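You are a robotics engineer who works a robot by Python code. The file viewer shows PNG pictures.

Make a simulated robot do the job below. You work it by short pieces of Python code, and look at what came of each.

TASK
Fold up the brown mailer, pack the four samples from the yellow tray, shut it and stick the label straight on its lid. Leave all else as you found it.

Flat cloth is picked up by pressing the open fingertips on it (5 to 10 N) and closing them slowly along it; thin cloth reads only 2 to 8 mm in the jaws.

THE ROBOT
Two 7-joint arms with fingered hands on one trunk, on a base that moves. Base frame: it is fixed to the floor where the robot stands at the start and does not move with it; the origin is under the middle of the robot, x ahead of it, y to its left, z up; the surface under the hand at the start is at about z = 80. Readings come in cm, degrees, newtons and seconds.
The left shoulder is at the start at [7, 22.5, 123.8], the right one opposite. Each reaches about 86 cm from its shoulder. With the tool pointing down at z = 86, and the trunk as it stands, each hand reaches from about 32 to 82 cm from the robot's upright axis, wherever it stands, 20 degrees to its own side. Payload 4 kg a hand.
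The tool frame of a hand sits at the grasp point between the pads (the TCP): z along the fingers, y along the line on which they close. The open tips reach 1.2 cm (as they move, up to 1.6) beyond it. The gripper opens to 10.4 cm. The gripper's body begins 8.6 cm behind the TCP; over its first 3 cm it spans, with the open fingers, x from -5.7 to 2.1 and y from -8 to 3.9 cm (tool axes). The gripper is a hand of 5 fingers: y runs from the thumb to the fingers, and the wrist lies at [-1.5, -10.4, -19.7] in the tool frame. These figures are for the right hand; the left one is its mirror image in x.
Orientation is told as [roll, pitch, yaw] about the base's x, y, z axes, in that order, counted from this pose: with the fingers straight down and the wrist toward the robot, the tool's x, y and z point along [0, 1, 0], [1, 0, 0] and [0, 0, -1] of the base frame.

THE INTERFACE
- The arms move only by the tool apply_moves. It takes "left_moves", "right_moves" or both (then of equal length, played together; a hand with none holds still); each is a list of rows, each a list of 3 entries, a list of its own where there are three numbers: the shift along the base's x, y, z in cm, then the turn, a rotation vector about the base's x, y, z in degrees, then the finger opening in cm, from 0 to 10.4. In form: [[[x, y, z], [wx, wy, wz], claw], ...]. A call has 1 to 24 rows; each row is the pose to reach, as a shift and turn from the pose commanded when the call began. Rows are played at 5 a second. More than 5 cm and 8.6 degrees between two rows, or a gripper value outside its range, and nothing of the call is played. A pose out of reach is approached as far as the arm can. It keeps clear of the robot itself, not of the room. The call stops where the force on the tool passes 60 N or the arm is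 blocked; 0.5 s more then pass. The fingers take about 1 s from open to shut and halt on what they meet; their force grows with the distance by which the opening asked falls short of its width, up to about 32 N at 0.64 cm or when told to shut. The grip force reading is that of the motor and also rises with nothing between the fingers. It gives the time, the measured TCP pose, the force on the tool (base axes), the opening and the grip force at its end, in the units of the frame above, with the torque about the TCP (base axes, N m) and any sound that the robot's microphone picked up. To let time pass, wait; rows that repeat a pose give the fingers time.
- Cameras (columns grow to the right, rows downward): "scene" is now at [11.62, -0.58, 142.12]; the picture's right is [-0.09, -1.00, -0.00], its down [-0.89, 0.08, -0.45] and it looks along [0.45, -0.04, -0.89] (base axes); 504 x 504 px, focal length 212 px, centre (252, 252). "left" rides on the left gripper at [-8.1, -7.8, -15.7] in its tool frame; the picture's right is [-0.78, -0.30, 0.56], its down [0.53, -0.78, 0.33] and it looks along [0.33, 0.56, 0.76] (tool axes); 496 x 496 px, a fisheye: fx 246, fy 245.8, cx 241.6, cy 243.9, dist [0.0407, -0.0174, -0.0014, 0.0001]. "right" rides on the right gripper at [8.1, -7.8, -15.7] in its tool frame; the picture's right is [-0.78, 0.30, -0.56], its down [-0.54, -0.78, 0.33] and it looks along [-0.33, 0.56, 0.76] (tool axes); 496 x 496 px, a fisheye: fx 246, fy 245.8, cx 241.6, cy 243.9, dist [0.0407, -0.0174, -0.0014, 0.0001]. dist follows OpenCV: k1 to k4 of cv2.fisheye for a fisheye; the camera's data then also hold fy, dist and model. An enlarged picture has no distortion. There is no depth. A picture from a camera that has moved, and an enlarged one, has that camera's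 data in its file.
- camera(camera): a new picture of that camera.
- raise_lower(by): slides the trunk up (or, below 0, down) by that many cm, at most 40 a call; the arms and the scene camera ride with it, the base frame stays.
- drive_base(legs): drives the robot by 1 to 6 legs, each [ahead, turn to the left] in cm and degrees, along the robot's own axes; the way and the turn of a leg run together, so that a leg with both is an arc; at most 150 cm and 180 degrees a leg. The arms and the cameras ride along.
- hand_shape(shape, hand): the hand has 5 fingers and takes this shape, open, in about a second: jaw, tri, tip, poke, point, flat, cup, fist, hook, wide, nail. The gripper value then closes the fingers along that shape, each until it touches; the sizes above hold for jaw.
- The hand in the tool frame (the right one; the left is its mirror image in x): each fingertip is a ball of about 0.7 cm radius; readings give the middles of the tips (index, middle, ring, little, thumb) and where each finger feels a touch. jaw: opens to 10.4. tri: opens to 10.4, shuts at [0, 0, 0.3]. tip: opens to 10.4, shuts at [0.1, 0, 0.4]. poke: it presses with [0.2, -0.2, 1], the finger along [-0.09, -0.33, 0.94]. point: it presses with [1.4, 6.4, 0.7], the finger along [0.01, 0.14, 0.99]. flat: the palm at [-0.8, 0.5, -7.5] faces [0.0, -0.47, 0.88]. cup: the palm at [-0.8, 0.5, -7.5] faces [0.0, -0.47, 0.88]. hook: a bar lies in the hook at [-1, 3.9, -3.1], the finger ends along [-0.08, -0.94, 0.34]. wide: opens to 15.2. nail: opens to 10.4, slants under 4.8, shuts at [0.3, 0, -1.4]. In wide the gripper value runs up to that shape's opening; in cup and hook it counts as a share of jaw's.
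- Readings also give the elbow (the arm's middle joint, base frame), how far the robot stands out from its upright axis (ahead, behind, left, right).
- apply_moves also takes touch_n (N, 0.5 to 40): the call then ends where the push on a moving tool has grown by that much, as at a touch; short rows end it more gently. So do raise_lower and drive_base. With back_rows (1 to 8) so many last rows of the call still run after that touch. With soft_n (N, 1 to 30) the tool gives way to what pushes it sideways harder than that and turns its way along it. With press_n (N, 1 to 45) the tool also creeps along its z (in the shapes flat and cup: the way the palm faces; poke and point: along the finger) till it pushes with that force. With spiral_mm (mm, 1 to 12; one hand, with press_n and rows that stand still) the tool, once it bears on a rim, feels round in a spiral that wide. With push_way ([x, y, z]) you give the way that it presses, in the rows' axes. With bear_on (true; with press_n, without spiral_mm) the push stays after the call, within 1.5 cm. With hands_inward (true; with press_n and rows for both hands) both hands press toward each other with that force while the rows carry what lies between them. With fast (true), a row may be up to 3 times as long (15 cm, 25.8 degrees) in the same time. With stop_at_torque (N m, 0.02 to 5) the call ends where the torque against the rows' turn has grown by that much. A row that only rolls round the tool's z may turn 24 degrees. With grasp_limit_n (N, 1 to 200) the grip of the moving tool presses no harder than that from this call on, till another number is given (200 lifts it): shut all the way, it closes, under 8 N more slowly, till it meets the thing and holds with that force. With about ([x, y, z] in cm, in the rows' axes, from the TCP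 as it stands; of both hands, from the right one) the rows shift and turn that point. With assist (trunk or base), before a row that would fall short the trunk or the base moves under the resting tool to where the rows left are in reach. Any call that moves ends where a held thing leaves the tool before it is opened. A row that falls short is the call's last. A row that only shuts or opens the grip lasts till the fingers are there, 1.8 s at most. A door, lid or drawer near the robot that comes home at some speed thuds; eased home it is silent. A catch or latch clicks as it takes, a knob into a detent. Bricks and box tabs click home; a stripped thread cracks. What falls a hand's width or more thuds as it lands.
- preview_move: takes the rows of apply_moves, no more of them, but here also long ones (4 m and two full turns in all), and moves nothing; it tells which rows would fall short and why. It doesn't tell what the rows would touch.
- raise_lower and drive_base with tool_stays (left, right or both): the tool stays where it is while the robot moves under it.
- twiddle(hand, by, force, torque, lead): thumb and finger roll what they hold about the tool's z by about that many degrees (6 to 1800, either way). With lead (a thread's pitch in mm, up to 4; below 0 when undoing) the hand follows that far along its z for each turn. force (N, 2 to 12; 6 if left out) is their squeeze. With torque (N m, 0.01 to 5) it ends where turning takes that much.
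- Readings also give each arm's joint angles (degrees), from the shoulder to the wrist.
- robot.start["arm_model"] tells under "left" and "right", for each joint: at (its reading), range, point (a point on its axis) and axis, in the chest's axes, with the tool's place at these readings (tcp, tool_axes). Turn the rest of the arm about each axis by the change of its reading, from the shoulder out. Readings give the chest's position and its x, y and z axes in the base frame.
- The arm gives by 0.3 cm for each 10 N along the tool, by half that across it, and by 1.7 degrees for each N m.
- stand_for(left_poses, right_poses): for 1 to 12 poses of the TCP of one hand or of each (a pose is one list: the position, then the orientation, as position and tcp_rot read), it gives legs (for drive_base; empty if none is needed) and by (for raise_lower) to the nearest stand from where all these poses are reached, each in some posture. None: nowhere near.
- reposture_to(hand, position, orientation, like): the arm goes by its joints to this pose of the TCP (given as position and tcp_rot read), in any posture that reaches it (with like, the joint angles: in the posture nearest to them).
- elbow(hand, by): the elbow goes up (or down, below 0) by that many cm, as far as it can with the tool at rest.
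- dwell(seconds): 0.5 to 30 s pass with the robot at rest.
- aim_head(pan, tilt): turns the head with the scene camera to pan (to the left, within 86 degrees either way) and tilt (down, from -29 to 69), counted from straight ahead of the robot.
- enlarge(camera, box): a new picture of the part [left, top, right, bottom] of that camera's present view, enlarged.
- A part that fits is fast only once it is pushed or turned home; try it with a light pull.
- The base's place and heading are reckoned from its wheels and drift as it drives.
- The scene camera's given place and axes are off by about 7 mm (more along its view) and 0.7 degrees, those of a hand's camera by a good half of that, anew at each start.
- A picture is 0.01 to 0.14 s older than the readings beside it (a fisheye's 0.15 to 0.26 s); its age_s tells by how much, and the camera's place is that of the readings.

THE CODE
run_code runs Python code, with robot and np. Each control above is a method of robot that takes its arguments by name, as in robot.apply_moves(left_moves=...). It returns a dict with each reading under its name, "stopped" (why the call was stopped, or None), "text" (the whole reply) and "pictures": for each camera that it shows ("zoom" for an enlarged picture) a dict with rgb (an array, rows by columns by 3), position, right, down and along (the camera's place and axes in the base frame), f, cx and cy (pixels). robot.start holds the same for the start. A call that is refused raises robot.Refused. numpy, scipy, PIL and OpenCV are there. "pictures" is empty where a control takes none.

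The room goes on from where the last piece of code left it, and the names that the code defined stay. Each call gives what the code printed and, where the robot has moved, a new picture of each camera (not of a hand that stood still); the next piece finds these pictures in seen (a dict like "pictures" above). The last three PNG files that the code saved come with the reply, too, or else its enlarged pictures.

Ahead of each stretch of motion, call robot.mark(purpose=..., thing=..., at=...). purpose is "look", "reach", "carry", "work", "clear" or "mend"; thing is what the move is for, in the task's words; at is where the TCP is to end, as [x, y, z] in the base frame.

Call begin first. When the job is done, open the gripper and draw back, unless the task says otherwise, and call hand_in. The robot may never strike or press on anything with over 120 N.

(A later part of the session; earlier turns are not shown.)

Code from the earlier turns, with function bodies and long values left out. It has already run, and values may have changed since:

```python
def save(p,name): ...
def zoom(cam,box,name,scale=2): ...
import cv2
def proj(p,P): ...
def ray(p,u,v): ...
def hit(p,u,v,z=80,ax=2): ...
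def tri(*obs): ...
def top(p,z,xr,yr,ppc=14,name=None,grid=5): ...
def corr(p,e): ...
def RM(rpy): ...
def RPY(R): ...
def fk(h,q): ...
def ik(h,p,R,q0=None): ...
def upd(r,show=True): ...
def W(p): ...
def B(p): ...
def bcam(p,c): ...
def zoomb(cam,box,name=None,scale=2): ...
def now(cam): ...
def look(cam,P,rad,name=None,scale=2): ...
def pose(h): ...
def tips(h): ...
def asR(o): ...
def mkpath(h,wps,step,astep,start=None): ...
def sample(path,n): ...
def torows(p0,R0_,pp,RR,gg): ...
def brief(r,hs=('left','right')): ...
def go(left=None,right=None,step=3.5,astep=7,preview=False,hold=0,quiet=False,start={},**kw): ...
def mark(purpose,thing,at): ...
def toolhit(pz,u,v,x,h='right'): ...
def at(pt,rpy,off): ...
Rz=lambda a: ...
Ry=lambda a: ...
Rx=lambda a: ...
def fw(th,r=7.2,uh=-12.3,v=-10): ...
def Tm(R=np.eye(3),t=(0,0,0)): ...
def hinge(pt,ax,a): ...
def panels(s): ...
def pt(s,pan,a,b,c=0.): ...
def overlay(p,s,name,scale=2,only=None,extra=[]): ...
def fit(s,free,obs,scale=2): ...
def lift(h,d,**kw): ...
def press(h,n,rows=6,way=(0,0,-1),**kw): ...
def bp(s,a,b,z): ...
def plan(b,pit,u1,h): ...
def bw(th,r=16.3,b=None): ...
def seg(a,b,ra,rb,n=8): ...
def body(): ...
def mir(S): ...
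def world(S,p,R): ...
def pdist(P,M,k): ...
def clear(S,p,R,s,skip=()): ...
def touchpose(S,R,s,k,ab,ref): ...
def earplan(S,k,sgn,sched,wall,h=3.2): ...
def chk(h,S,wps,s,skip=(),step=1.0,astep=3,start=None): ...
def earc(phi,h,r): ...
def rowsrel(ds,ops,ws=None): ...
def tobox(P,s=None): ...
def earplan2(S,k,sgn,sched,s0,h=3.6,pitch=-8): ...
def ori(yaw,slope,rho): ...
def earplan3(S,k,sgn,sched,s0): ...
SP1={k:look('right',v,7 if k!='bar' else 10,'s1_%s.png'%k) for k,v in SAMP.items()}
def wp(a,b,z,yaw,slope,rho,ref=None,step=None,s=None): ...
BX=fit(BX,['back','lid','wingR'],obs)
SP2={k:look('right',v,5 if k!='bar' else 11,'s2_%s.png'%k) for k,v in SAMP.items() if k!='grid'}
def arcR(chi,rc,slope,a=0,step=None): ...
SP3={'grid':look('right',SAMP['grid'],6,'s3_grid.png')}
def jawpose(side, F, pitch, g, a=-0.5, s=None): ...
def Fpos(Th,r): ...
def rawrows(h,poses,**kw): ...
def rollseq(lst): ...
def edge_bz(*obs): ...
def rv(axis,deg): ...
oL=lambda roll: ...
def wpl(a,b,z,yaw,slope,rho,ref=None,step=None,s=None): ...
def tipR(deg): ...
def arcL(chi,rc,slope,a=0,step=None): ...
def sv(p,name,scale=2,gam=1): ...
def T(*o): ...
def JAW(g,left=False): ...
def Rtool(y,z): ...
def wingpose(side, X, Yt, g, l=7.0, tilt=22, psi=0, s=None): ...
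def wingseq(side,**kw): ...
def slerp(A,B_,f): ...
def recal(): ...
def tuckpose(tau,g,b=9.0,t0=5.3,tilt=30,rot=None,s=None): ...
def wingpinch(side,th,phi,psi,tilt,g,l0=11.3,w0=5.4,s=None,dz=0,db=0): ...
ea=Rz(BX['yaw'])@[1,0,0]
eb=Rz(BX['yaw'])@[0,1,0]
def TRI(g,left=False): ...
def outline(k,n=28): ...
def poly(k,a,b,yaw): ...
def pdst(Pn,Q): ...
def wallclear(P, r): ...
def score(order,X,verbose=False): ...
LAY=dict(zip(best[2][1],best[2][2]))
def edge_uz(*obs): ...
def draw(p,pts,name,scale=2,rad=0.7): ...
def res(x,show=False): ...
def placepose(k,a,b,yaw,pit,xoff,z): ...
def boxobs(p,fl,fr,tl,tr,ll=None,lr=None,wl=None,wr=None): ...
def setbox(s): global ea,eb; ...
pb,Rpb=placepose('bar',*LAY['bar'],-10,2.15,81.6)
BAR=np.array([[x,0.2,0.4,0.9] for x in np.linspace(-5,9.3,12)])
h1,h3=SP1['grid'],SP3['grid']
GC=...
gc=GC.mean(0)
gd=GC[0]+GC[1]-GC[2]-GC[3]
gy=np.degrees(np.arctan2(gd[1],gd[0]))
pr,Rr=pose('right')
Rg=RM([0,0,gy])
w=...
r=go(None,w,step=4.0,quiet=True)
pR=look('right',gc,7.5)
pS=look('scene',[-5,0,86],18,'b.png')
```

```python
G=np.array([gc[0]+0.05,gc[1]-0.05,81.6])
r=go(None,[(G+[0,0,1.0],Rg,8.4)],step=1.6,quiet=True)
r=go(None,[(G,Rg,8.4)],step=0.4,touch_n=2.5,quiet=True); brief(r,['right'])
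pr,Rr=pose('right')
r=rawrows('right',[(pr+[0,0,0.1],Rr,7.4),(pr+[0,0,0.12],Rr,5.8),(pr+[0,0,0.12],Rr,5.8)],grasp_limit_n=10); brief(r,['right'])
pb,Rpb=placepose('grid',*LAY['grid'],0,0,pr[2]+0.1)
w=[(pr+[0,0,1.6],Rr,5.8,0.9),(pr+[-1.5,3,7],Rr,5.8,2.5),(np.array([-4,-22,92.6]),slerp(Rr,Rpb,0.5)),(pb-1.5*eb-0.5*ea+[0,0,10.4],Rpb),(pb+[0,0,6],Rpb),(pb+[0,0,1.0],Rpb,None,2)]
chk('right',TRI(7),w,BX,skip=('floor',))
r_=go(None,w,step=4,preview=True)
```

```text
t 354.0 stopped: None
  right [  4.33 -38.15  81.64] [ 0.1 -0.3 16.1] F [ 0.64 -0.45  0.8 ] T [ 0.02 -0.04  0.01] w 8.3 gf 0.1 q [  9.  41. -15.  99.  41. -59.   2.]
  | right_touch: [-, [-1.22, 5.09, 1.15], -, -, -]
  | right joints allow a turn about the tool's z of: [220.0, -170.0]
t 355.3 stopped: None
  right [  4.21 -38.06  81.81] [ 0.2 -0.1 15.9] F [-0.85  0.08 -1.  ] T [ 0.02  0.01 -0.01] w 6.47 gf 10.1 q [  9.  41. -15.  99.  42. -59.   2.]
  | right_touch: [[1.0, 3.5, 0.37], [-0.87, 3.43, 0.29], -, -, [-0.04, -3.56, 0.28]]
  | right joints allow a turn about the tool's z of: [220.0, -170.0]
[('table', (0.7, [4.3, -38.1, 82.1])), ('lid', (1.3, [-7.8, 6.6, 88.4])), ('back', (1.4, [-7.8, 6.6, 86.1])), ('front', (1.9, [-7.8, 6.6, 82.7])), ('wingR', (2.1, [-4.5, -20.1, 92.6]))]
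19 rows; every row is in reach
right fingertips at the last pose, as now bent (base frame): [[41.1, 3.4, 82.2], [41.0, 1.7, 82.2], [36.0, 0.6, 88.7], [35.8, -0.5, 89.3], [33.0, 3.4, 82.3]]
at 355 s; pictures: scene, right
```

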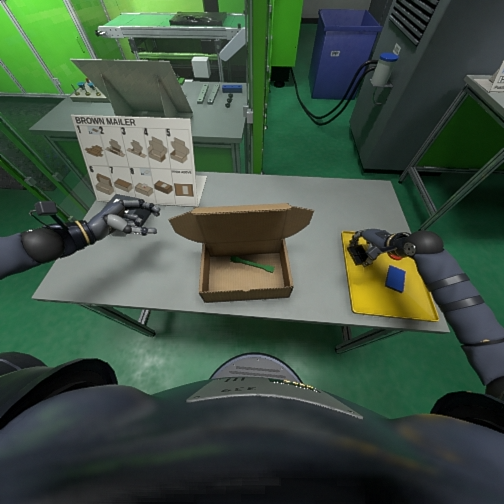

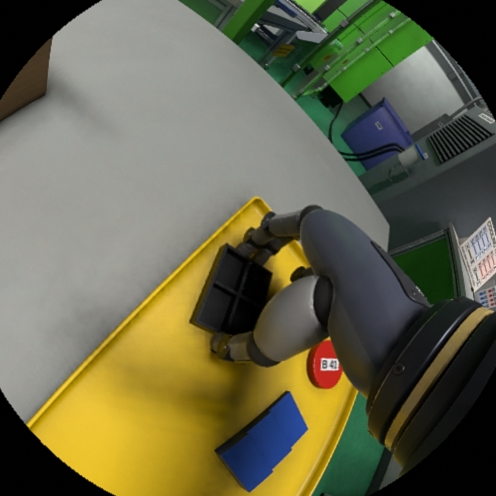

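```python
mark('carry','black grid sample',pb)
r=go(None,w,step=4.0,quiet=True); brief(r,['right'])
if not r['stopped']:
    r=go(None,[(pb-[0,0,0.35],Rpb)],step=0.45,touch_n=2.5,quiet=True); brief(r,['right'])
pR=look('right',bp(BX,0,5,81),9,'a.png')
```

```text
t 359.6 stopped: None
  right [-7.62  6.64 82.63] [0.  0.  8.5] F [1.5  0.19 0.3 ] T [-0.01  0.03 -0.02] w 6.47 gf 10.3 q [ 36.  -1. -78.  96.  -0. -92.  71.]
  | right_touch: [[0.87, 3.47, 0.44], [-0.75, 3.49, 0.33], -, -, [0.09, -3.43, 0.28]]
  | right joints allow a turn about the tool's z of: [20.0, -170.0]
t 361.0 stopped: stopped in row 3 (right hand): the force on the tool changed by as much as was asked; the commanded pose now lies on the row's line, as far along as the tool got
  right [-7.69  6.47 81.64] [0. 0. 8.] F [-0.03  0.1   0.7 ] T [-0.03 -0.01 -0.02] w 6.46 gf 9.6 q [ 35.  -0. -79.  95.  -1. -90.  72.]
  | right_touch: [[0.75, 3.48, 0.38], [-0.94, 3.5, 0.44], -, -, [0.06, -3.43, 0.29]]
  | right joints allow a turn about the tool's z of: [20.0, -170.0]
  | stopped in row 3 (right hand): the force on the tool changed by as much as was asked; the commanded pose now lies on the row's line, as far along as the tool got
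at 361 s; pictures: scene, right, a.png
```

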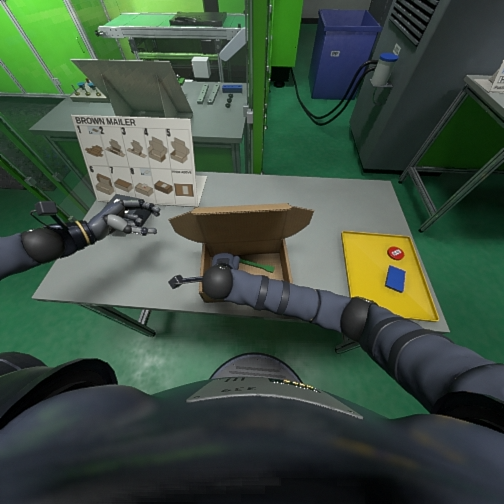

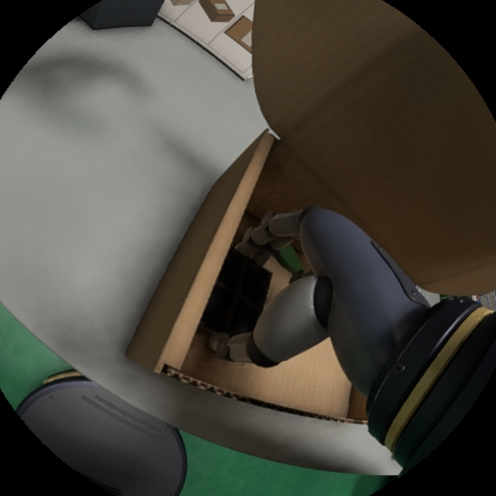

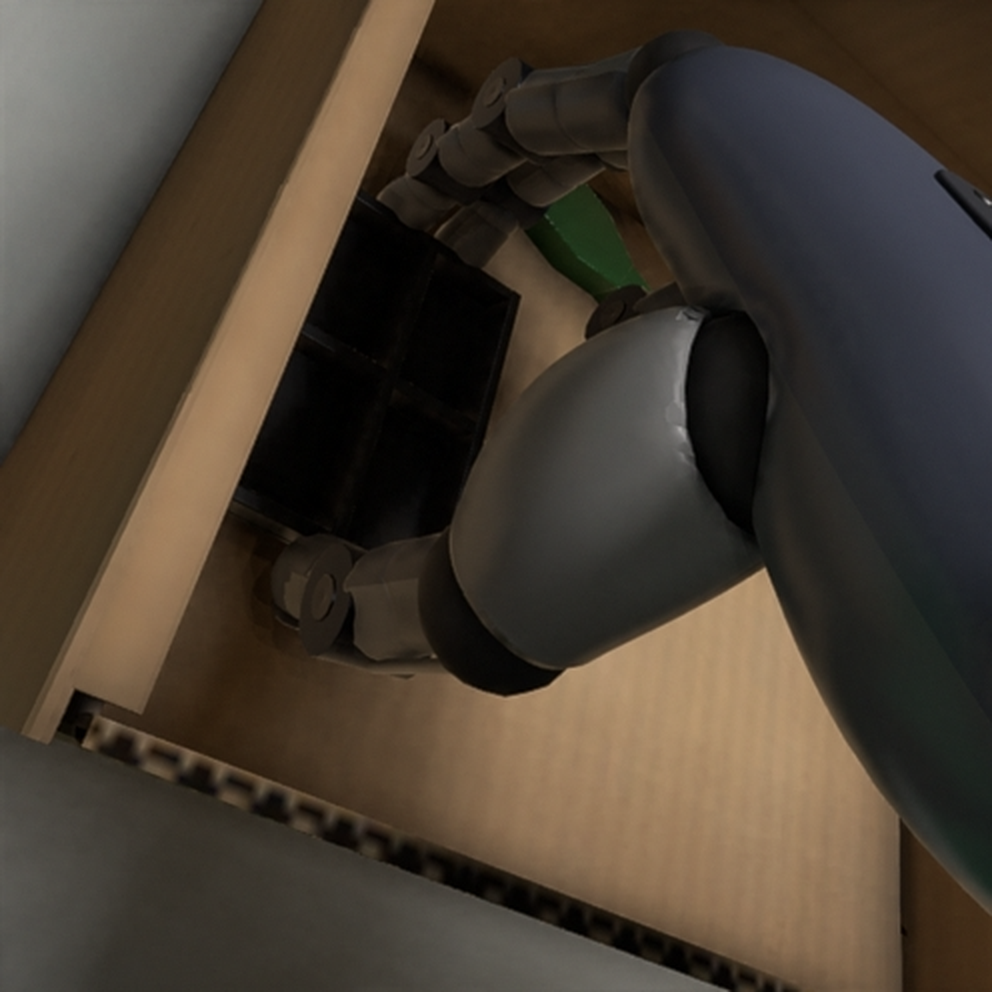

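```python
a1,b1=SP1['step'],SP2['step']
SCn=np.array([T((a1,951,528),(b1,729,400))[0],[-0.74,-52.16,80.99],[-8.43,-48.77,81.64],hit(a1,795/2,375/2,81.64)]); SCn[0]=hit(a1,951/2,528/2,81.0); print(SCn)
sc=SCn.mean(0); sd=SCn[0]+SCn[1]-SCn[2]-SCn[3]; sy=np.degrees(np.arctan2(sd[1],sd[0]))+90; Rg=RM([0,0,sy]); G=np.r_[(sc+1.6*Rg[:,0])[:2],81.55]; print(sc,sy,G)
pr,Rr=pose('right')
mark('clear','black grid sample',pr+[0,0,10])
r=rawrows('right',[(pr+[0,0,0.1],Rr,7.4)])
w=[(pr+[0,0,2.5],Rr,7.4,2.0),(pr-0.4*ea-2.5*eb+[0,0,9.8],Rr,6.6),(bp(BX,-1.5,-13,93),slerp(Rr,Rg,0.4),6.6),(np.array([-5,-35,90.5]),slerp(Rr,Rg,0.85),6.6),(G+[0,0,3.8],Rg,6.6)]
chk('right',TRI(6.6),w[2:],BX,start=w[1][:2])
mark('reach','blue step plaque sample',G)
r=go(None,w,step=4.0,quiet=True); brief(r,['right'])
pR=look('right',sc,7.5); draw(pR,list(SCn)+list(tips('right')[[0,1,4]]),'a.png',rad=0.2)
pS=look('scene',[-5,0,86],18,'b.png')
```

```text
[[  1.24 -47.63  81.  ]
 [ -0.74 -52.16  80.99]
 [ -8.43 -48.77  81.64]
 [ -6.45 -44.21  81.64]]
[ -3.59 -48.19  81.32] 66.12751851755596 [ -5.06 -47.54  81.55]
[('lid', (1.7, [-7.7, 3.4, 91.5])), ('wingR', (2.6, [-6.0, -12.9, 93.0])), ('inR', (2.9, [-5.8, -15.3, 93.0])), ('spR', (2.9, [-5.8, -15.3, 93.0])), ('sideR', (2.9, [-5.8, -15.8, 93.0]))]
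t 365.7 stopped: None
  right [ -5.03 -47.52  85.48] [ 0.  -0.1 66.1] F [0.56 1.39 0.  ] T [-0.01 -0.03  0.01] w 6.55 gf 0.1 q [ 25.  78. -48.  91. 117. -52. -76.]
  | right joints allow a turn about the tool's z of: [30.0, -130.0]
at 366 s; pictures: scene, right, a.png, b.png
```

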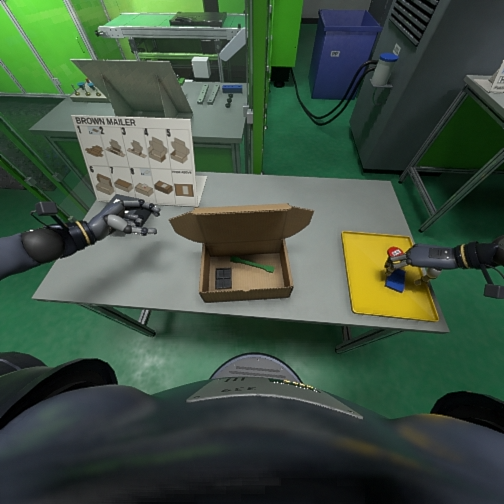

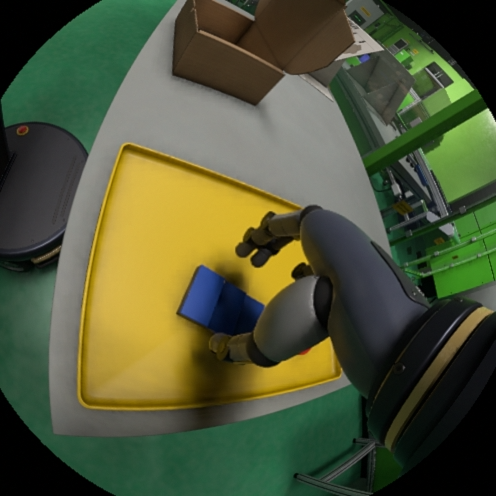

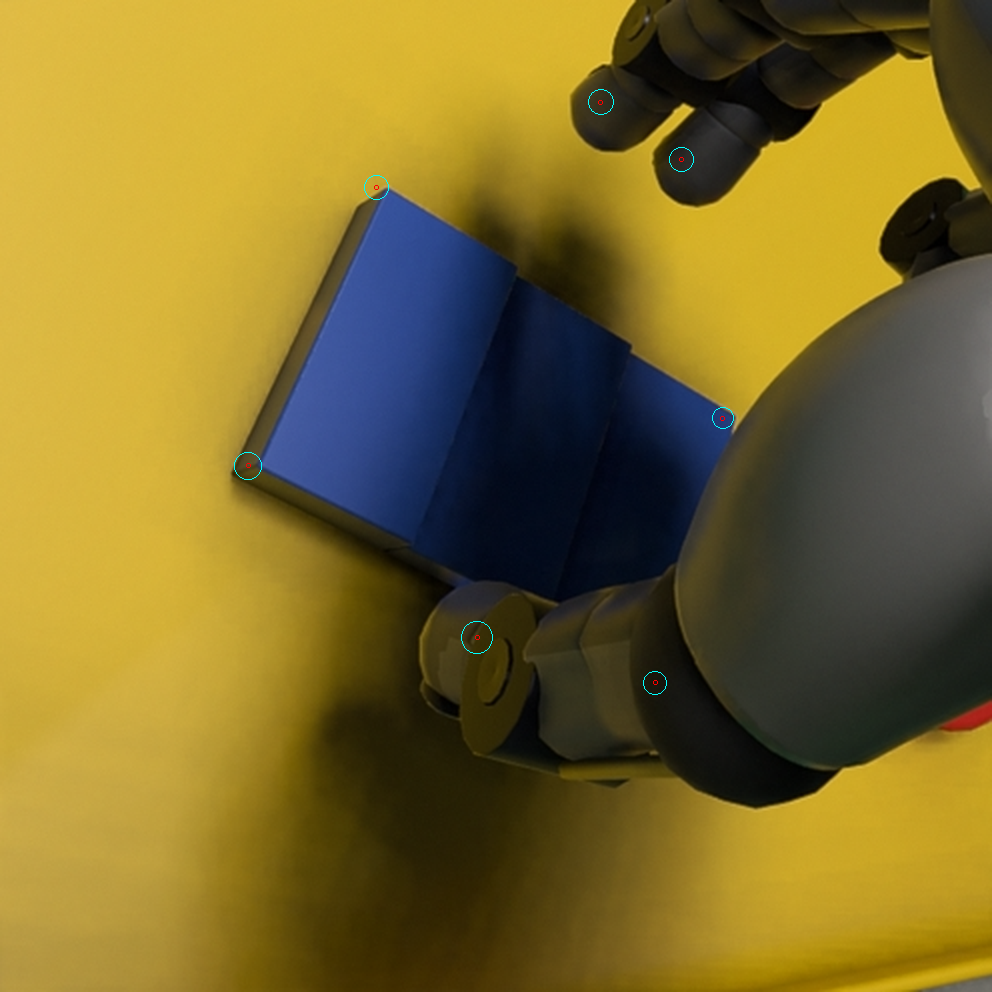

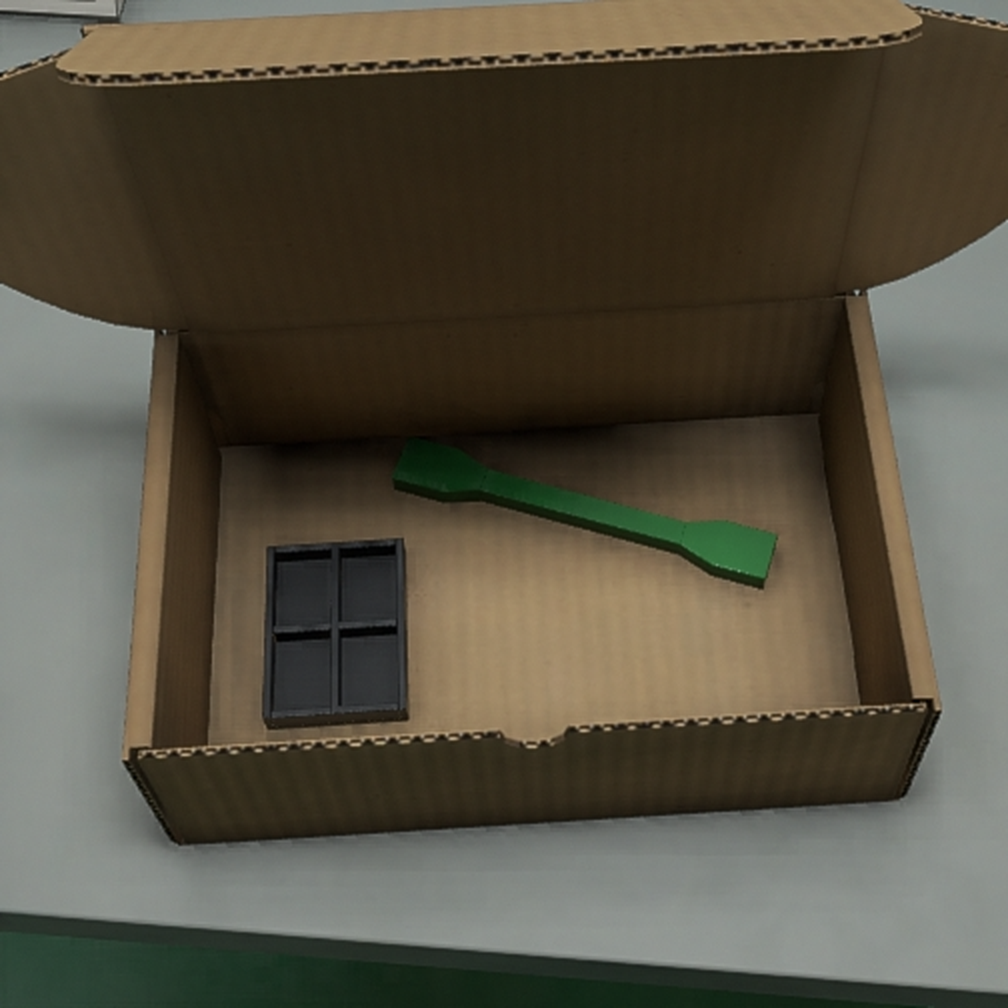

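```python
print('grid',[tobox(hit(pS,u/2,v/2,81.7))[:2].round(1).tolist() for u,v in [(267,547),(405,539),(409,706),(264,714)]])
print('bar',[tobox(hit(pS,u/2,v/2,81.3))[:2].round(1).tolist() for u,v in [(394,478),(483,489),(680,545),(764,578),(779,533)]])
print('corners',[tobox(hit(pS,u/2,v/2,80.4))[:2].round(1).tolist() for u,v in [(221,446),(818,414)]])
G=G+np.array([0.15,-0.05,0])
r=go(None,[(G+[0,0,1.0],Rg,6.3)],step=1.6,quiet=True)
r=go(None,[(G,Rg,6.3)],step=0.4,touch_n=2.5,quiet=True); brief(r,['right'])
pr,Rr=pose('right')
r=rawrows('right',[(pr+[0,0,0.05],Rr,5.4),(pr+[0,0,0.05],Rr,3.9),(pr+[0,0,0.05],Rr,3.9)],grasp_limit_n=10); brief(r,['right'])
pb,Rpb=placepose('step',-1.3,0.0,72,0,-1.5,pr[2]+0.05)
print(poly('step',-1.3,0,72)[::6].round(1))
w=[(pr+[0,0,1.6],Rr,3.9,0.9),(pr+[-0.5,4,7],Rr,3.9,2.5),(np.array([-7,-22,92.6]),slerp(Rr,Rpb,0.6)),(pb-2*eb+[0,0,10.4],Rpb),(pb+[0,0,6],Rpb),(pb+[0,0,1.0],Rpb,None,2)]
chk('right',TRI(5.9),w,BX,skip=('floor',)); print([tobox(pb+Rpb@t).round(1) for t in [(0.8,3.7,0.5),(-0.9,3.7,0.5),(0,-3.8,0.5)]])
```

```text
grid [[2.6, 9.9], [2.6, 4.7], [-4.2, 4.6], [-4.2, 9.8]]
bar [[5.5, 5.1], [4.8, 1.6], [1.9, -5.8], [0.3, -8.8], [2.1, -9.6]]
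corners [[8.0, 12.1], [7.9, -12.0]]
t 367.5 stopped: None
  right [ -4.89 -47.58  81.65] [-0.1  0.  66.1] F [0.26 0.59 0.5 ] T [ 0.01 -0.01  0.  ] w 6.28 gf 0.1 q [ 24.  73. -49.  86. 116. -51. -79.]
  | right joints allow a turn about the tool's z of: [30.0, -130.0]
t 369.0 stopped: None
  right [ -4.92 -47.6   81.67] [-0.1  0.  66.1] F [-0.46 -0.23 -0.6 ] T [-0.   -0.02 -0.03] w 4.63 gf 9.6 q [ 24.  73. -49.  86. 116. -51. -79.]
  | left_mean force: [-0.1, -0.21, 0.4]
  | right_mean force: [-0.06, 0.2, 0.16]
  | right_touch: [[0.86, 2.68, 0.49], [-0.79, 2.62, 0.35], -, -, [0.0, -2.26, 0.32]]
  | right joints allow a turn about the tool's z of: [30.0, -130.0]
[[-4.4  3.6]
 [ 3.4  1.1]
 [ 1.8 -3.6]
 [-6.  -1.1]]
[('table', (0.5, [-4.9, -47.6, 82.0])), ('tuck', (1.1, [-8.7, -3.3, 92.2])), ('front', (2.1, [-9.0, -0.7, 82.7])), ('sideR', (2.5, [-7.4, -17.7, 92.6])), ('spR', (2.5, [-7.4, -17.7, 92.6]))]
[array([-2.3,  4.2, 81.2]), array([-0.7,  3.7, 81.2]), array([-3.9, -3.2, 81.2])]
at 369 s; pictures: scene, right
```

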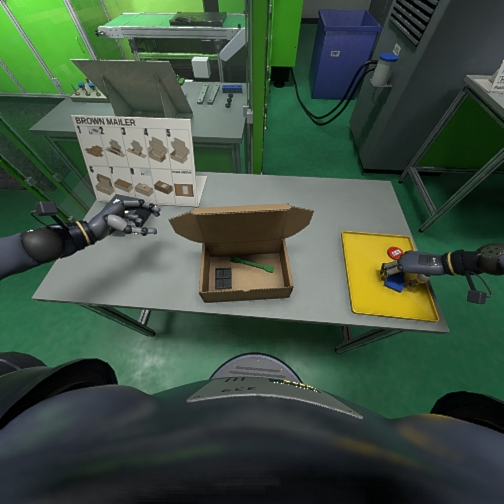

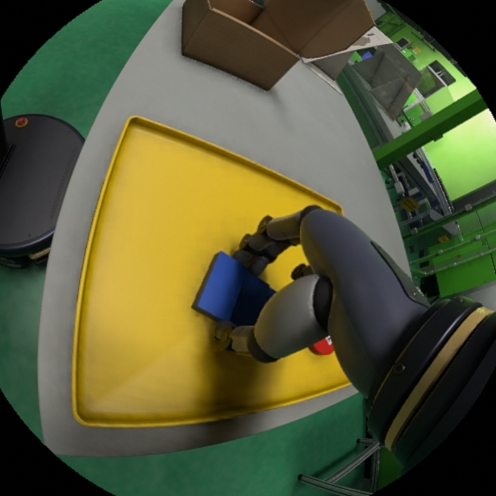

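```python
pb,Rpb=placepose('step',-1.5,-0.6,76,0,-1.5,pr[2]+0.05)
w=[(pr+[0,0,1.6],Rr,3.9,0.9),(pr+[-0.5,4,7],Rr,3.9,2.5),(np.array([-8,-22,92.3]),slerp(Rr,Rpb,0.6)),(pb-2.5*eb-0.6*ea+[0,0,9.9],Rpb),(pb+[0,0,5.5],Rpb),(pb+[0,0,1.0],Rpb,None,2)]
mark('carry','blue step plaque sample',pb)
r=go(None,w,step=4.0,quiet=True); brief(r,['right'])
if not r['stopped']:
    r=go(None,[(pb-[0,0,0.25],Rpb)],step=0.45,touch_n=2.5,quiet=True); brief(r,['right'])
pR=look('right',bp(BX,-1,0,81),9,'a.png')
```

```text
t 373.1 stopped: None
  right [-8.9  -1.53 82.64] [ 0.   0.2 84.2] F [ 0.29  0.08 -0.7 ] T [0.01 0.   0.04] w 4.48 gf 10.2 q [ 41.  24. -71. 104.  56. -60. -16.]
  | right_touch: [[0.9, 2.62, 0.39], [-0.74, 2.63, 0.41], -, -, [-0.03, -2.35, 0.29]]
  | right joints allow a turn about the tool's z of: [110.0, -170.0]
t 374.0 stopped: None
  right [-9.26 -1.33 81.54] [-0.1  0.1 84.2] F [0.14 0.66 0.9 ] T [ 0.03 -0.   -0.01] w 4.55 gf 9.3 q [ 40.  23. -72. 103.  55. -58. -17.]
  | right_touch: [[0.92, 2.57, 0.41], [-0.77, 2.62, 0.38], -, -, [0.16, -2.5, 0.33]]
  | right joints allow a turn about the tool's z of: [110.0, -170.0]
at 374 s; pictures: scene, right, a.png
```

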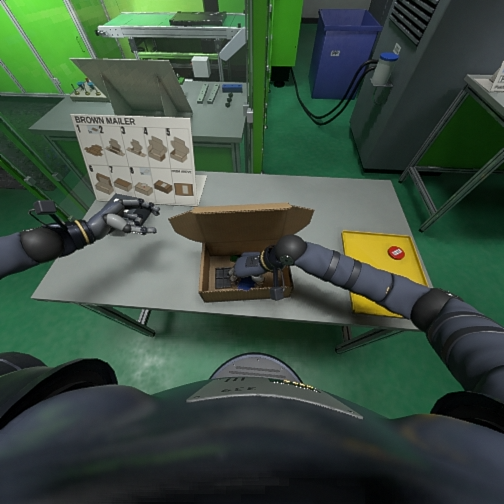

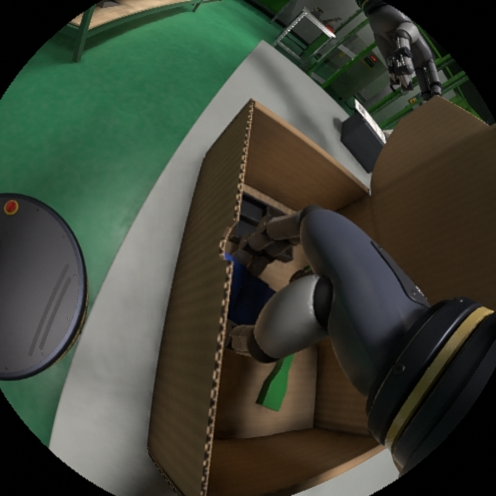

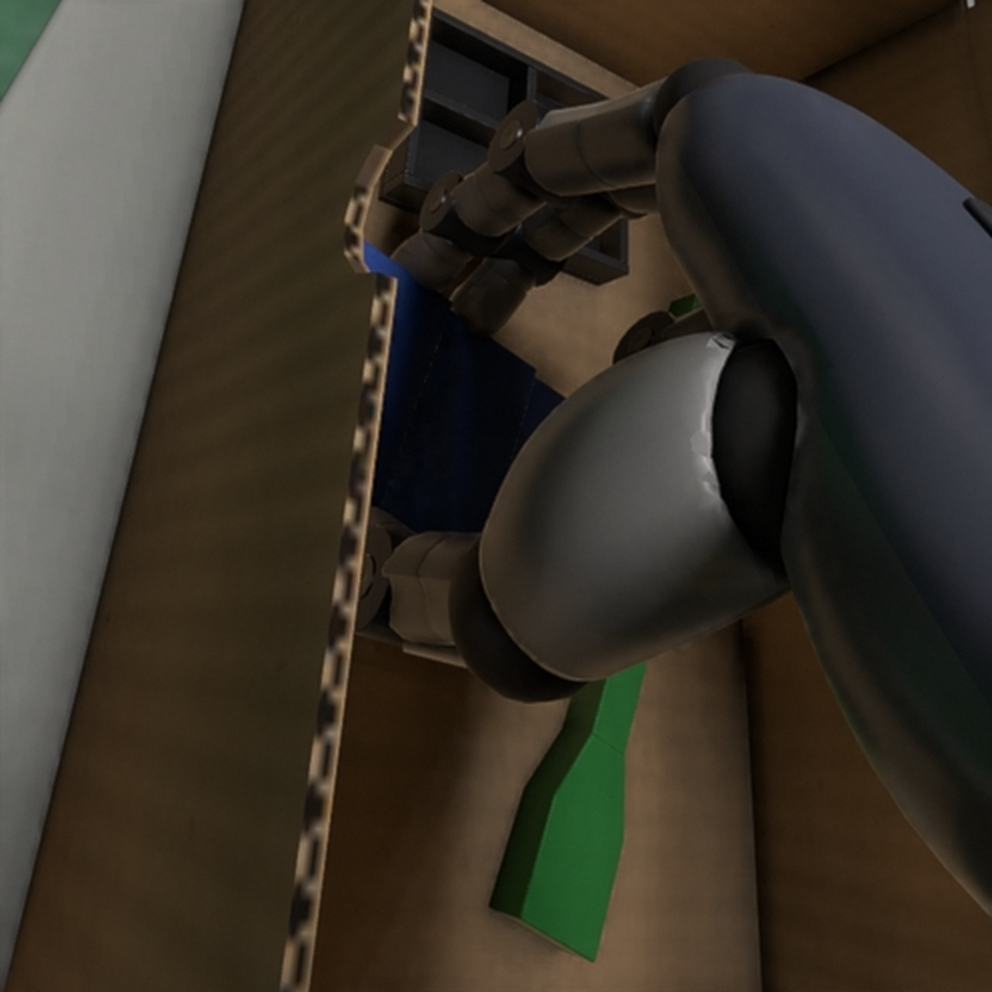

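```python
b,c_=SP1['disc'],SP2['disc']
dc=np.mean([hit(b,u/2,v/2,81.7) for u,v in [(512,665),(561,903),(511,970),(464,719)]]+[hit(c_,u/2,v/2,81.7) for u,v in [(428,269),(499,493),(465,540),(394,303)]],0); print(dc)
Rg=RM([0,0,42]); G=np.r_[dc[:2],81.55]
pr,Rr=pose('right')
mark('clear','blue step plaque sample',pr+[0,0,10])
r=rawrows('right',[(pr+[0,0,0.1],Rr,5.5)])
w=[(pr+[0,0,2.5],Rr,5.6,2.0),(pr-0.5*ea-2.5*eb+[0,0,9.8],Rr,6),(bp(BX,-2.5,-14,92.4),slerp(Rr,Rg,0.2),6.6),(np.array([-1,-37,90]),slerp(Rr,Rg,0.8),6.8),(G+[0,0,3.8],Rg,6.8)]
chk('right',TRI(6.6),w[2:],BX,start=w[1][:2])
mark('reach','red disc sample',G)
r=go(None,w,step=4.0,quiet=True); brief(r,['right'])
pR=look('right',dc,7.5); draw(pR,[dc+2.55*np.array([np.cos(t),np.sin(t),0]) for t in np.linspace(0,6.28,9)]+list(tips('right')[[0,1,4]]),'a.png',rad=0.1)
pS=look('scene',[-5,0,86],18,'b.png')
```

```text
[  5.85 -50.83  81.7 ]
[('tuck', (1.6, [-9.3, -4.4, 91.4])), ('inR', (2.1, [-8.2, -9.2, 92.1])), ('spR', (2.1, [-8.2, -9.2, 92.1])), ('sideR', (2.2, [-8.1, -9.6, 92.1])), ('feR', (2.8, [-8.2, -9.2, 92.1]))]
t 378.4 stopped: None
  right [  5.94 -50.73  85.18] [ 0.5 -0.2 41.7] F [-0.09 -0.44  0.1 ] T [ 0.    0.   -0.02] w 6.61 gf 0.0 q [ 36.  64. -46.  73. 102. -52. -53.]
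  | right joints allow a turn about the tool's z of: [220.0, -70.0]
at 378 s; pictures: scene, right, a.png, b.png
```

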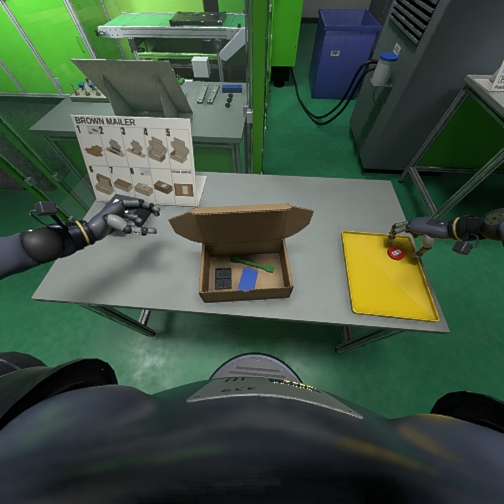

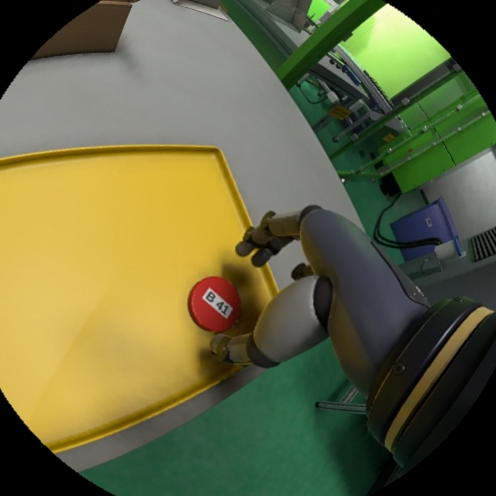

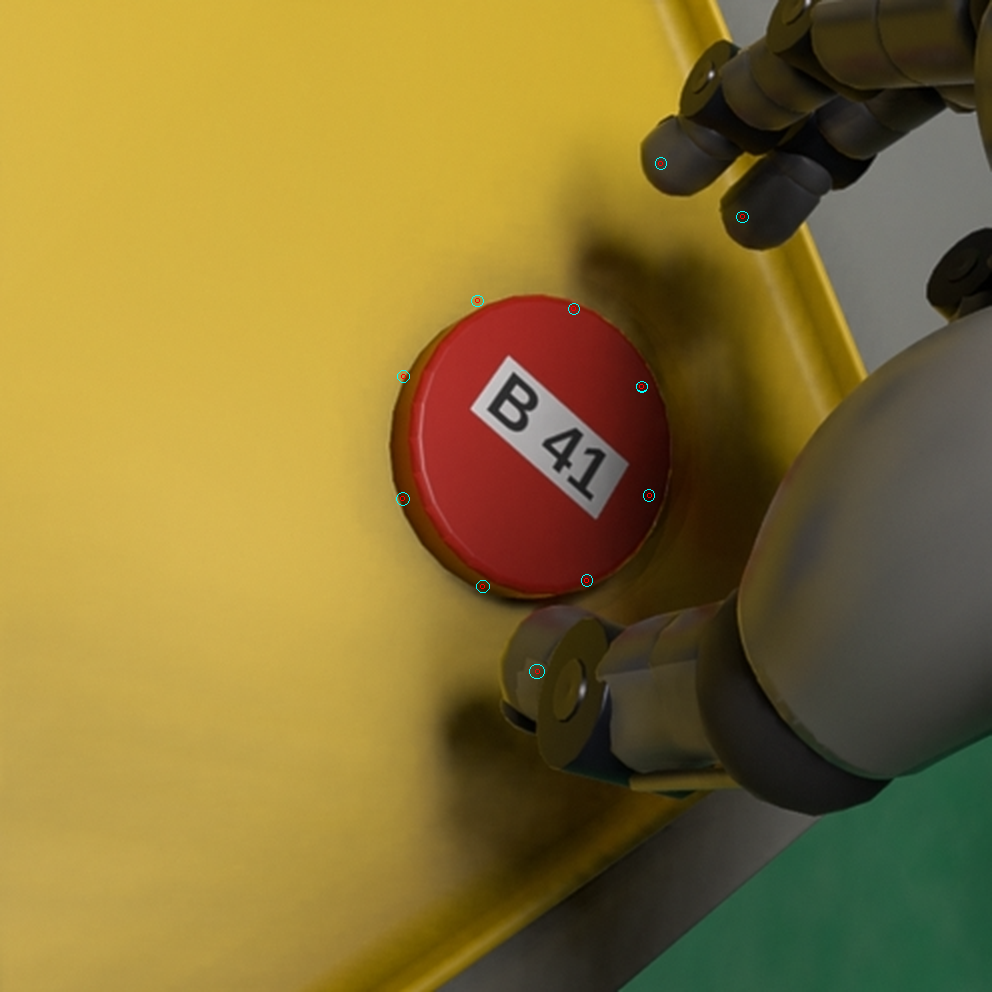

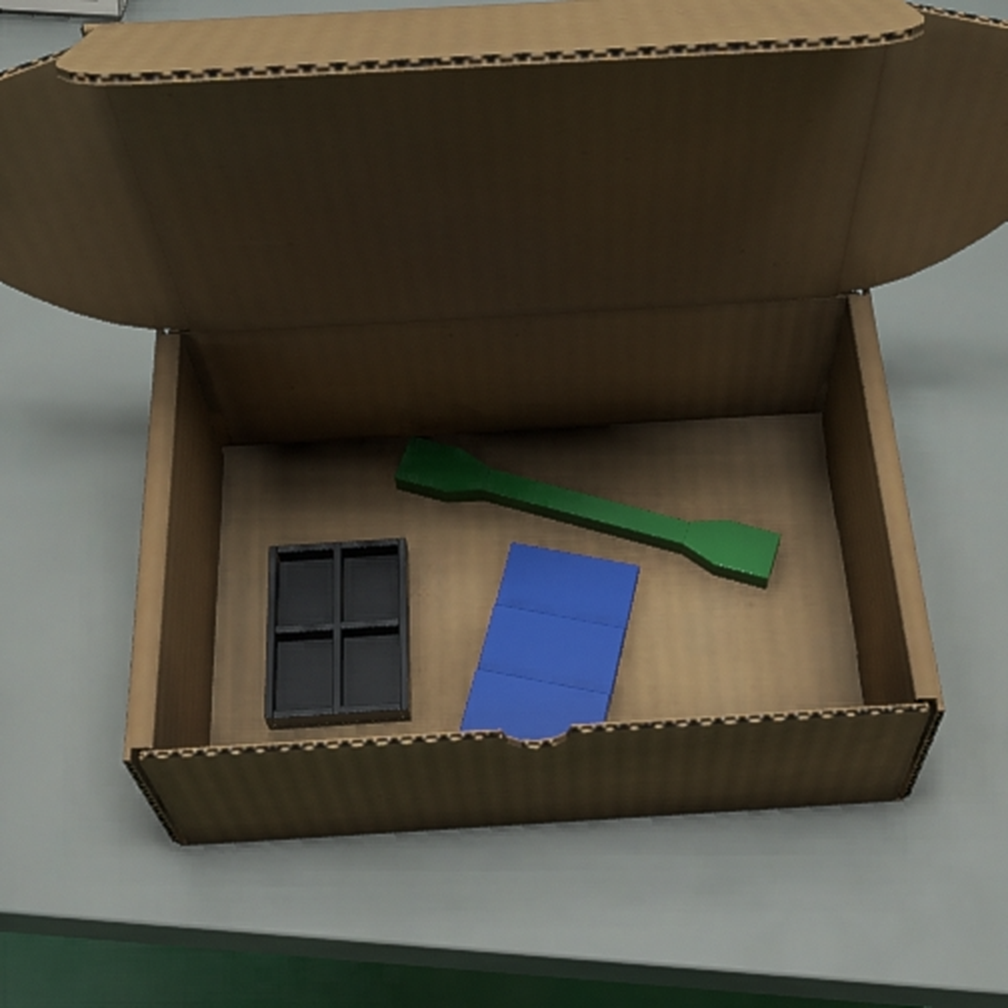

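```python
dc2=np.mean([hit(pR,u/2,v/2,81.55) for u,v in [(508,355),(629,462),(597,519),(470,408)]],0); print(dc2)
stepP=np.array([tobox(hit(pS,u/2,v/2,z))[:2] for u,v,z in [(512,543,81.1),(639,566,81.1),(613,692,81.5),(478,670,81.5)]]); print(stepP.round(1))
Qs=np.array([stepP[0],stepP[1],stepP[1]+(stepP[2]-stepP[1])*1.5,stepP[0]+(stepP[3]-stepP[0])*1.5],np.float32); Qb=poly('bar',3.85,-2.05,-19.4)
bst=[]
for a in np.arange(-4.2,-1.5,0.2):
  for b in np.arange(-8,-6,0.2):
    for yaw in range(-10,80,5):
        R=RM([0,0,yaw]); S=TRI(5.7); P=np.array([a,b,81.6])+S[:,:3]@R.T; r_=S[:,3]; low=P[:,2]-r_<81.5
        Q=poly('disc',a,b,0)
        c=[wallclear(P,r_),min(pdst(Q,Qs),pdst(Q,Qb))+0.3,min(-cv2.pointPolygonTest(Q2,(float(x),float(y)),True)-rr for Q2 in (Qs,Qb) for (x,y,_),rr in zip(P[low],r_[low]))+0.3]
        bst.append((min(c),a,b,yaw,np.round(c,2)))
bst.sort(key=lambda x:-x[0]); print(bst[:3])
G=np.r_[((dc+dc2*2)/3)[:2],81.55]
r=go(None,[(G+[0,0,1.0],Rg,6.4)],step=1.6,quiet=True)
r=go(None,[(G,Rg,6.4)],step=0.4,touch_n=2.5,quiet=True); brief(r,['right'])
pr,Rr=pose('right')
r=rawrows('right',[(pr+[0,0,0.05],Rr,5.4),(pr+[0,0,0.05],Rr,3.7),(pr+[0,0,0.05],Rr,3.7)],grasp_limit_n=10); brief(r,['right'])
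```

```text
[  6.33 -50.96  81.55]
[[ 2.5  0.7]
 [ 1.2 -4.1]
 [-4.1 -2.7]
 [-2.9  2.1]]
[(np.float64(0.3474535305568904), np.float64(-2.999999999999999), np.float64(-7.8), 45, array([0.39, 1.32, 0.35])), (np.float64(0.29744289685778885), np.float64(-2.799999999999999), np.float64(-7.8), 45, array([0.39, 1.13, 0.3 ])), (np.float64(0.26943444161758223), np.float64(-2.999999999999999), np.float64(-7.6), 40, array([0.27, 1.38, 0.29]))]
t 380.1 stopped: None
  right [  6.14 -51.05  81.63] [-0.1 -0.5 42.1] F [-0.7  -0.08  0.5 ] T [ 0.01  0.   -0.04] w 6.36 gf 0.0 q [ 34.  61. -45.  68. 102. -50. -58.]
  | right joints allow a turn about the tool's z of: [20.0, -60.0]
t 382.0 stopped: None
  right [  6.14 -51.05  81.67] [-0.1 -0.5 42.1] F [ 0.3   0.81 -0.1 ] T [0.02 0.03 0.01] w 4.36 gf 9.8 q [ 34.  61. -45.  68. 102. -50. -58.]
  | left_mean force: [-0.38, -0.32, 0.41]
  | right_mean force: [0.0, -0.04, 0.1]
  | right_touch: [[0.75, 2.56, 0.37], [-0.7, 2.38, 0.46], -, -, [0.05, -2.61, 0.29]]
  | right joints allow a turn about the tool's z of: [20.0, -60.0]
at 382 s; pictures: scene, right
```

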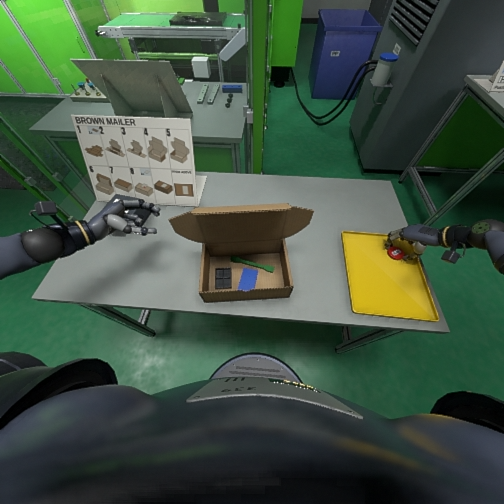

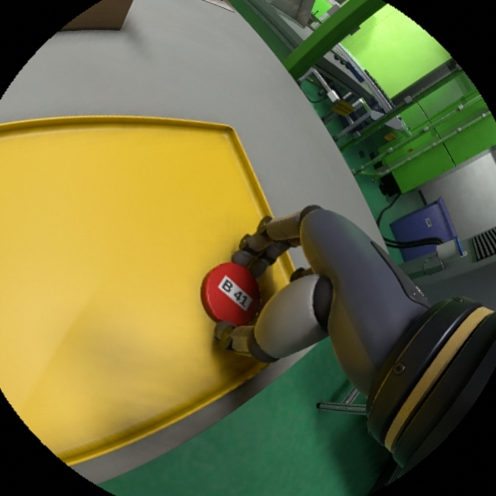

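```python
pb,Rpb=placepose('disc',-3.0,-7.6,45,0,0,pr[2]+0.05)
w=[(pr+[0,0,1.6],Rr,3.7,0.9),(pr+[-2,4,7],Rr,3.7,2.5),(np.array([-5.5,-24,92.3]),slerp(Rr,Rpb,0.7)),(pb+0.4*eb+0.5*ea+[0,0,9.9],Rpb),(pb+0.5*eb+0.5*ea+[0,0,5],Rpb),(pb+0.1*eb+[0,0,1.2],Rpb,None,2)]
chk('right',TRI(5),w,BX,skip=('floor',))
mark('carry','red disc sample',pb)
r=go(None,w,step=4.0,quiet=True); brief(r,['right'])
if not r['stopped']:
    r=go(None,[(pb-[0,0,0.25],Rpb)],step=0.45,touch_n=2.5,quiet=True); brief(r,['right'])
pS=look('scene',[-5,0,88],24,'a.png')
```

```text
[('front', (0.4, [-8.2, -8.7, 82.9])), ('table', (0.5, [6.1, -51.0, 82.0])), ('inR', (0.8, [-8.2, -8.7, 82.9])), ('spR', (0.9, [-8.2, -8.7, 82.9])), ('feR', (1.2, [-8.2, -8.7, 82.9]))]
t 386.4 stopped: None
  right [-8.29 -8.61 83.05] [ 0.1  0.1 53. ] F [ 0.55  0.25 -0.3 ] T [ 0.03  0.01 -0.01] w 4.37 gf 10.5 q [ 33.  35. -67. 117.  32. -61.  19.]
  | right_touch: [[0.7, 2.64, 0.31], [-0.72, 2.47, 0.41], -, -, [-0.04, -2.64, 0.49]]
  | right joints allow a turn about the tool's z of: [100.0, -210.0]
t 388.0 stopped: stopped in row 4 (right hand): the force on the tool changed by as much as was asked; the commanded pose now lies on the row's line, as far along as the tool got
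  right [-8.16 -8.75 81.61] [ 0.  0. 53.] F [0.7  0.08 0.  ] T [-0.01 -0.01 -0.01] w 4.37 gf 9.4 q [ 32.  35. -68. 115.  32. -59.  18.]
  | right_touch: [[0.72, 2.61, 0.46], [-0.75, 2.43, 0.38], -, -, [-0.04, -2.44, 0.37]]
  | right joints allow a turn about the tool's z of: [100.0, -210.0]
  | stopped in row 4 (right hand): the force on the tool changed by as much as was asked; the commanded pose now lies on the row's line, as far along as the tool got
at 388 s; pictures: scene, right, a.png
```

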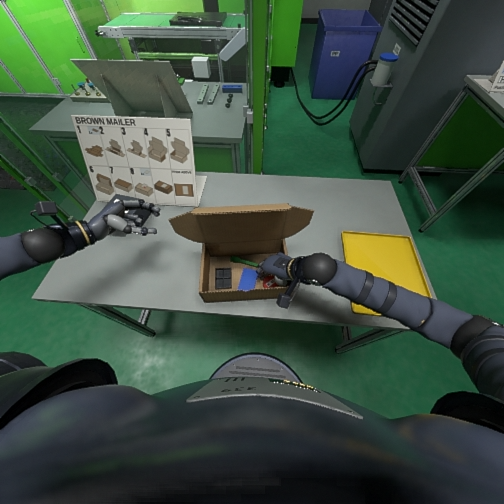

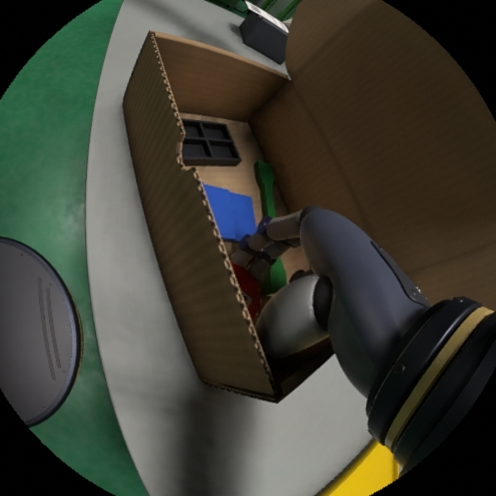

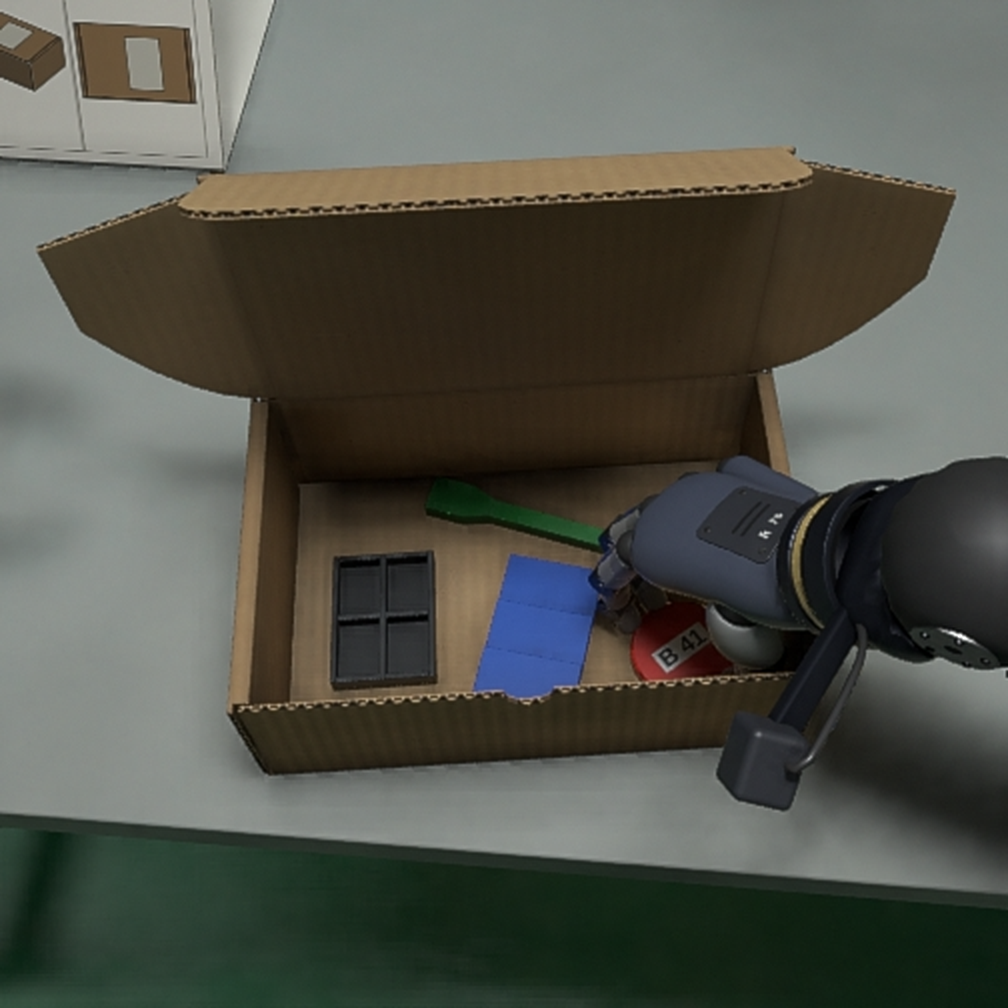

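```python
obs=[(pS,'floor',-8.28,12.85,268,773),(pS,'front',-16.5,12.6,236,708),(pS,'lid',32.65,11.8,198,177),(pS,'lid',32.65,-11.8,795,148),(pS,'wingL',29.25,19.1,37,247),(pS,'wingR',29.25,-19.1,956,191),(pS,'floor',8.07,12.06,300,485),(pS,'lid',16.5,11.8,268,399),(pS,'lid',16.5,-11.8,757,372),(pS,'wingL',23.4,19.1,80,331),(pS,'wingR',23.4,-19.1,927,277)]
setbox(fit(BX,['x','y','yaw','back','lid','wingL','wingR'],obs))
def lidphi(phi): return phi-(BX['back']-90)   # lid crease angle for a lean phi from the vertical
for l0,w0 in ((11.3,5.6),(12.0,5.6),(11.8,5.9)):
  for tilt in (15,25,35):
    for phi in (45,50,55):
        s=dict(BX); s.update(lid=lidphi(phi),wingL=93,wingR=93)
        p_,R_,_=wingpinch(1,93,lidphi(phi),70,tilt,0.3,l0=l0,w0=w0)
        print(l0,w0,tilt,phi,clear(TRI(0.3,True),p_,R_,s,skip=('wingL',)))
```

```text
{'x': -6.34, 'y': -0.75, 'yaw': 7.98, 'back': 90.55, 'lid': 1.3, 'wingL': 2.62, 'wingR': -1.93} res cm [0.12 0.12 0.02 0.03 0.1  0.11 0.   0.42 0.47 0.19 0.23]
11.3 5.6 15 45 {'sideL': 0.6, 'spL': 0.7, 'front': 0.9, 'inL': 1.0}
11.3 5.6 15 50 {'sideL': 0.0, 'spL': 0.3, 'inL': 0.4, 'front': 0.5}
11.3 5.6 15 55 {'spL': -0.6, 'front': -0.6, 'inL': -0.5, 'sideL': -0.5}
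11.3 5.6 25 45 {'tuck': 1.0, 'sideL': 1.6, 'spL': 1.7, 'front': 1.9}
11.3 5.6 25 50 {'tuck': 0.2, 'sideL': 0.8, 'spL': 1.0, 'inL': 1.1}
11.3 5.6 25 55 {'tuck': -0.5, 'sideL': 0.0, 'spL': 0.0, 'inL': 0.2}
11.3 5.6 35 45 {'tuck': -0.5, 'spL': 2.4, 'inL': 2.4, 'sideL': 2.4}
11.3 5.6 35 50 {'tuck': -1.2, 'spL': 1.3, 'inL': 1.3, 'sideL': 1.3}
11.3 5.6 35 55 {'tuck': -1.5, 'spL': 0.2, 'inL': 0.3, 'sideL': 0.3}
12.0 5.6 15 45 {'sideL': 1.2, 'spL': 1.4, 'front': 1.5, 'inL': 1.6}
12.0 5.6 15 50 {'sideL': 0.6, 'spL': 0.8, 'inL': 0.9, 'front': 1.0}
12.0 5.6 15 55 {'sideL': -0.2, 'spL': -0.1, 'front': 0.1, 'inL': 0.2}
12.0 5.6 25 45 {'tuck': 0.9, 'sideL': 2.2, 'spL': 2.4, 'front': 2.5}
12.0 5.6 25 50 {'tuck': 0.2, 'sideL': 1.5, 'spL': 1.5, 'front': 1.7}
12.0 5.6 25 55 {'tuck': -0.6, 'sideL': 0.4, 'spL': 0.5, 'inL': 0.6}
12.0 5.6 35 45 {'tuck': -0.5, 'spL': 2.8, 'inL': 2.9, 'sideL': 2.9}
12.0 5.6 35 50 {'tuck': -1.2, 'spL': 1.7, 'inL': 1.8, 'sideL': 1.8}
12.0 5.6 35 55 {'tuck': -1.4, 'spL': 0.6, 'inL': 0.6, 'sideL': 0.7}
11.8 5.9 15 45 {'sideL': 0.9, 'spL': 1.1, 'front': 1.3, 'feL': 1.4}
11.8 5.9 15 50 {'sideL': 0.4, 'spL': 0.4, 'inL': 0.6, 'front': 0.6}
11.8 5.9 15 55 {'sideL': -0.4, 'spL': -0.3, 'front': -0.1, 'feL': -0.0}
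11.8 5.9 25 45 {'tuck': 1.2, 'sideL': 1.9, 'spL': 2.1, 'front': 2.2}
11.8 5.9 25 50 {'tuck': 0.5, 'sideL': 1.1, 'spL': 1.2, 'front': 1.3}
11.8 5.9 25 55 {'tuck': -0.2, 'sideL': 0.1, 'spL': 0.2, 'inL': 0.2}
11.8 5.9 35 45 {'tuck': -0.2, 'spL': 2.5, 'inL': 2.5, 'sideL': 2.5}
11.8 5.9 35 50 {'tuck': -0.9, 'spL': 1.4, 'inL': 1.4, 'sideL': 1.4}
11.8 5.9 35 55 {'tuck': -1.4, 'spL': 0.3, 'inL': 0.3, 'sideL': 0.3}
at 388 s; pictures: none, as the robot has not moved
```

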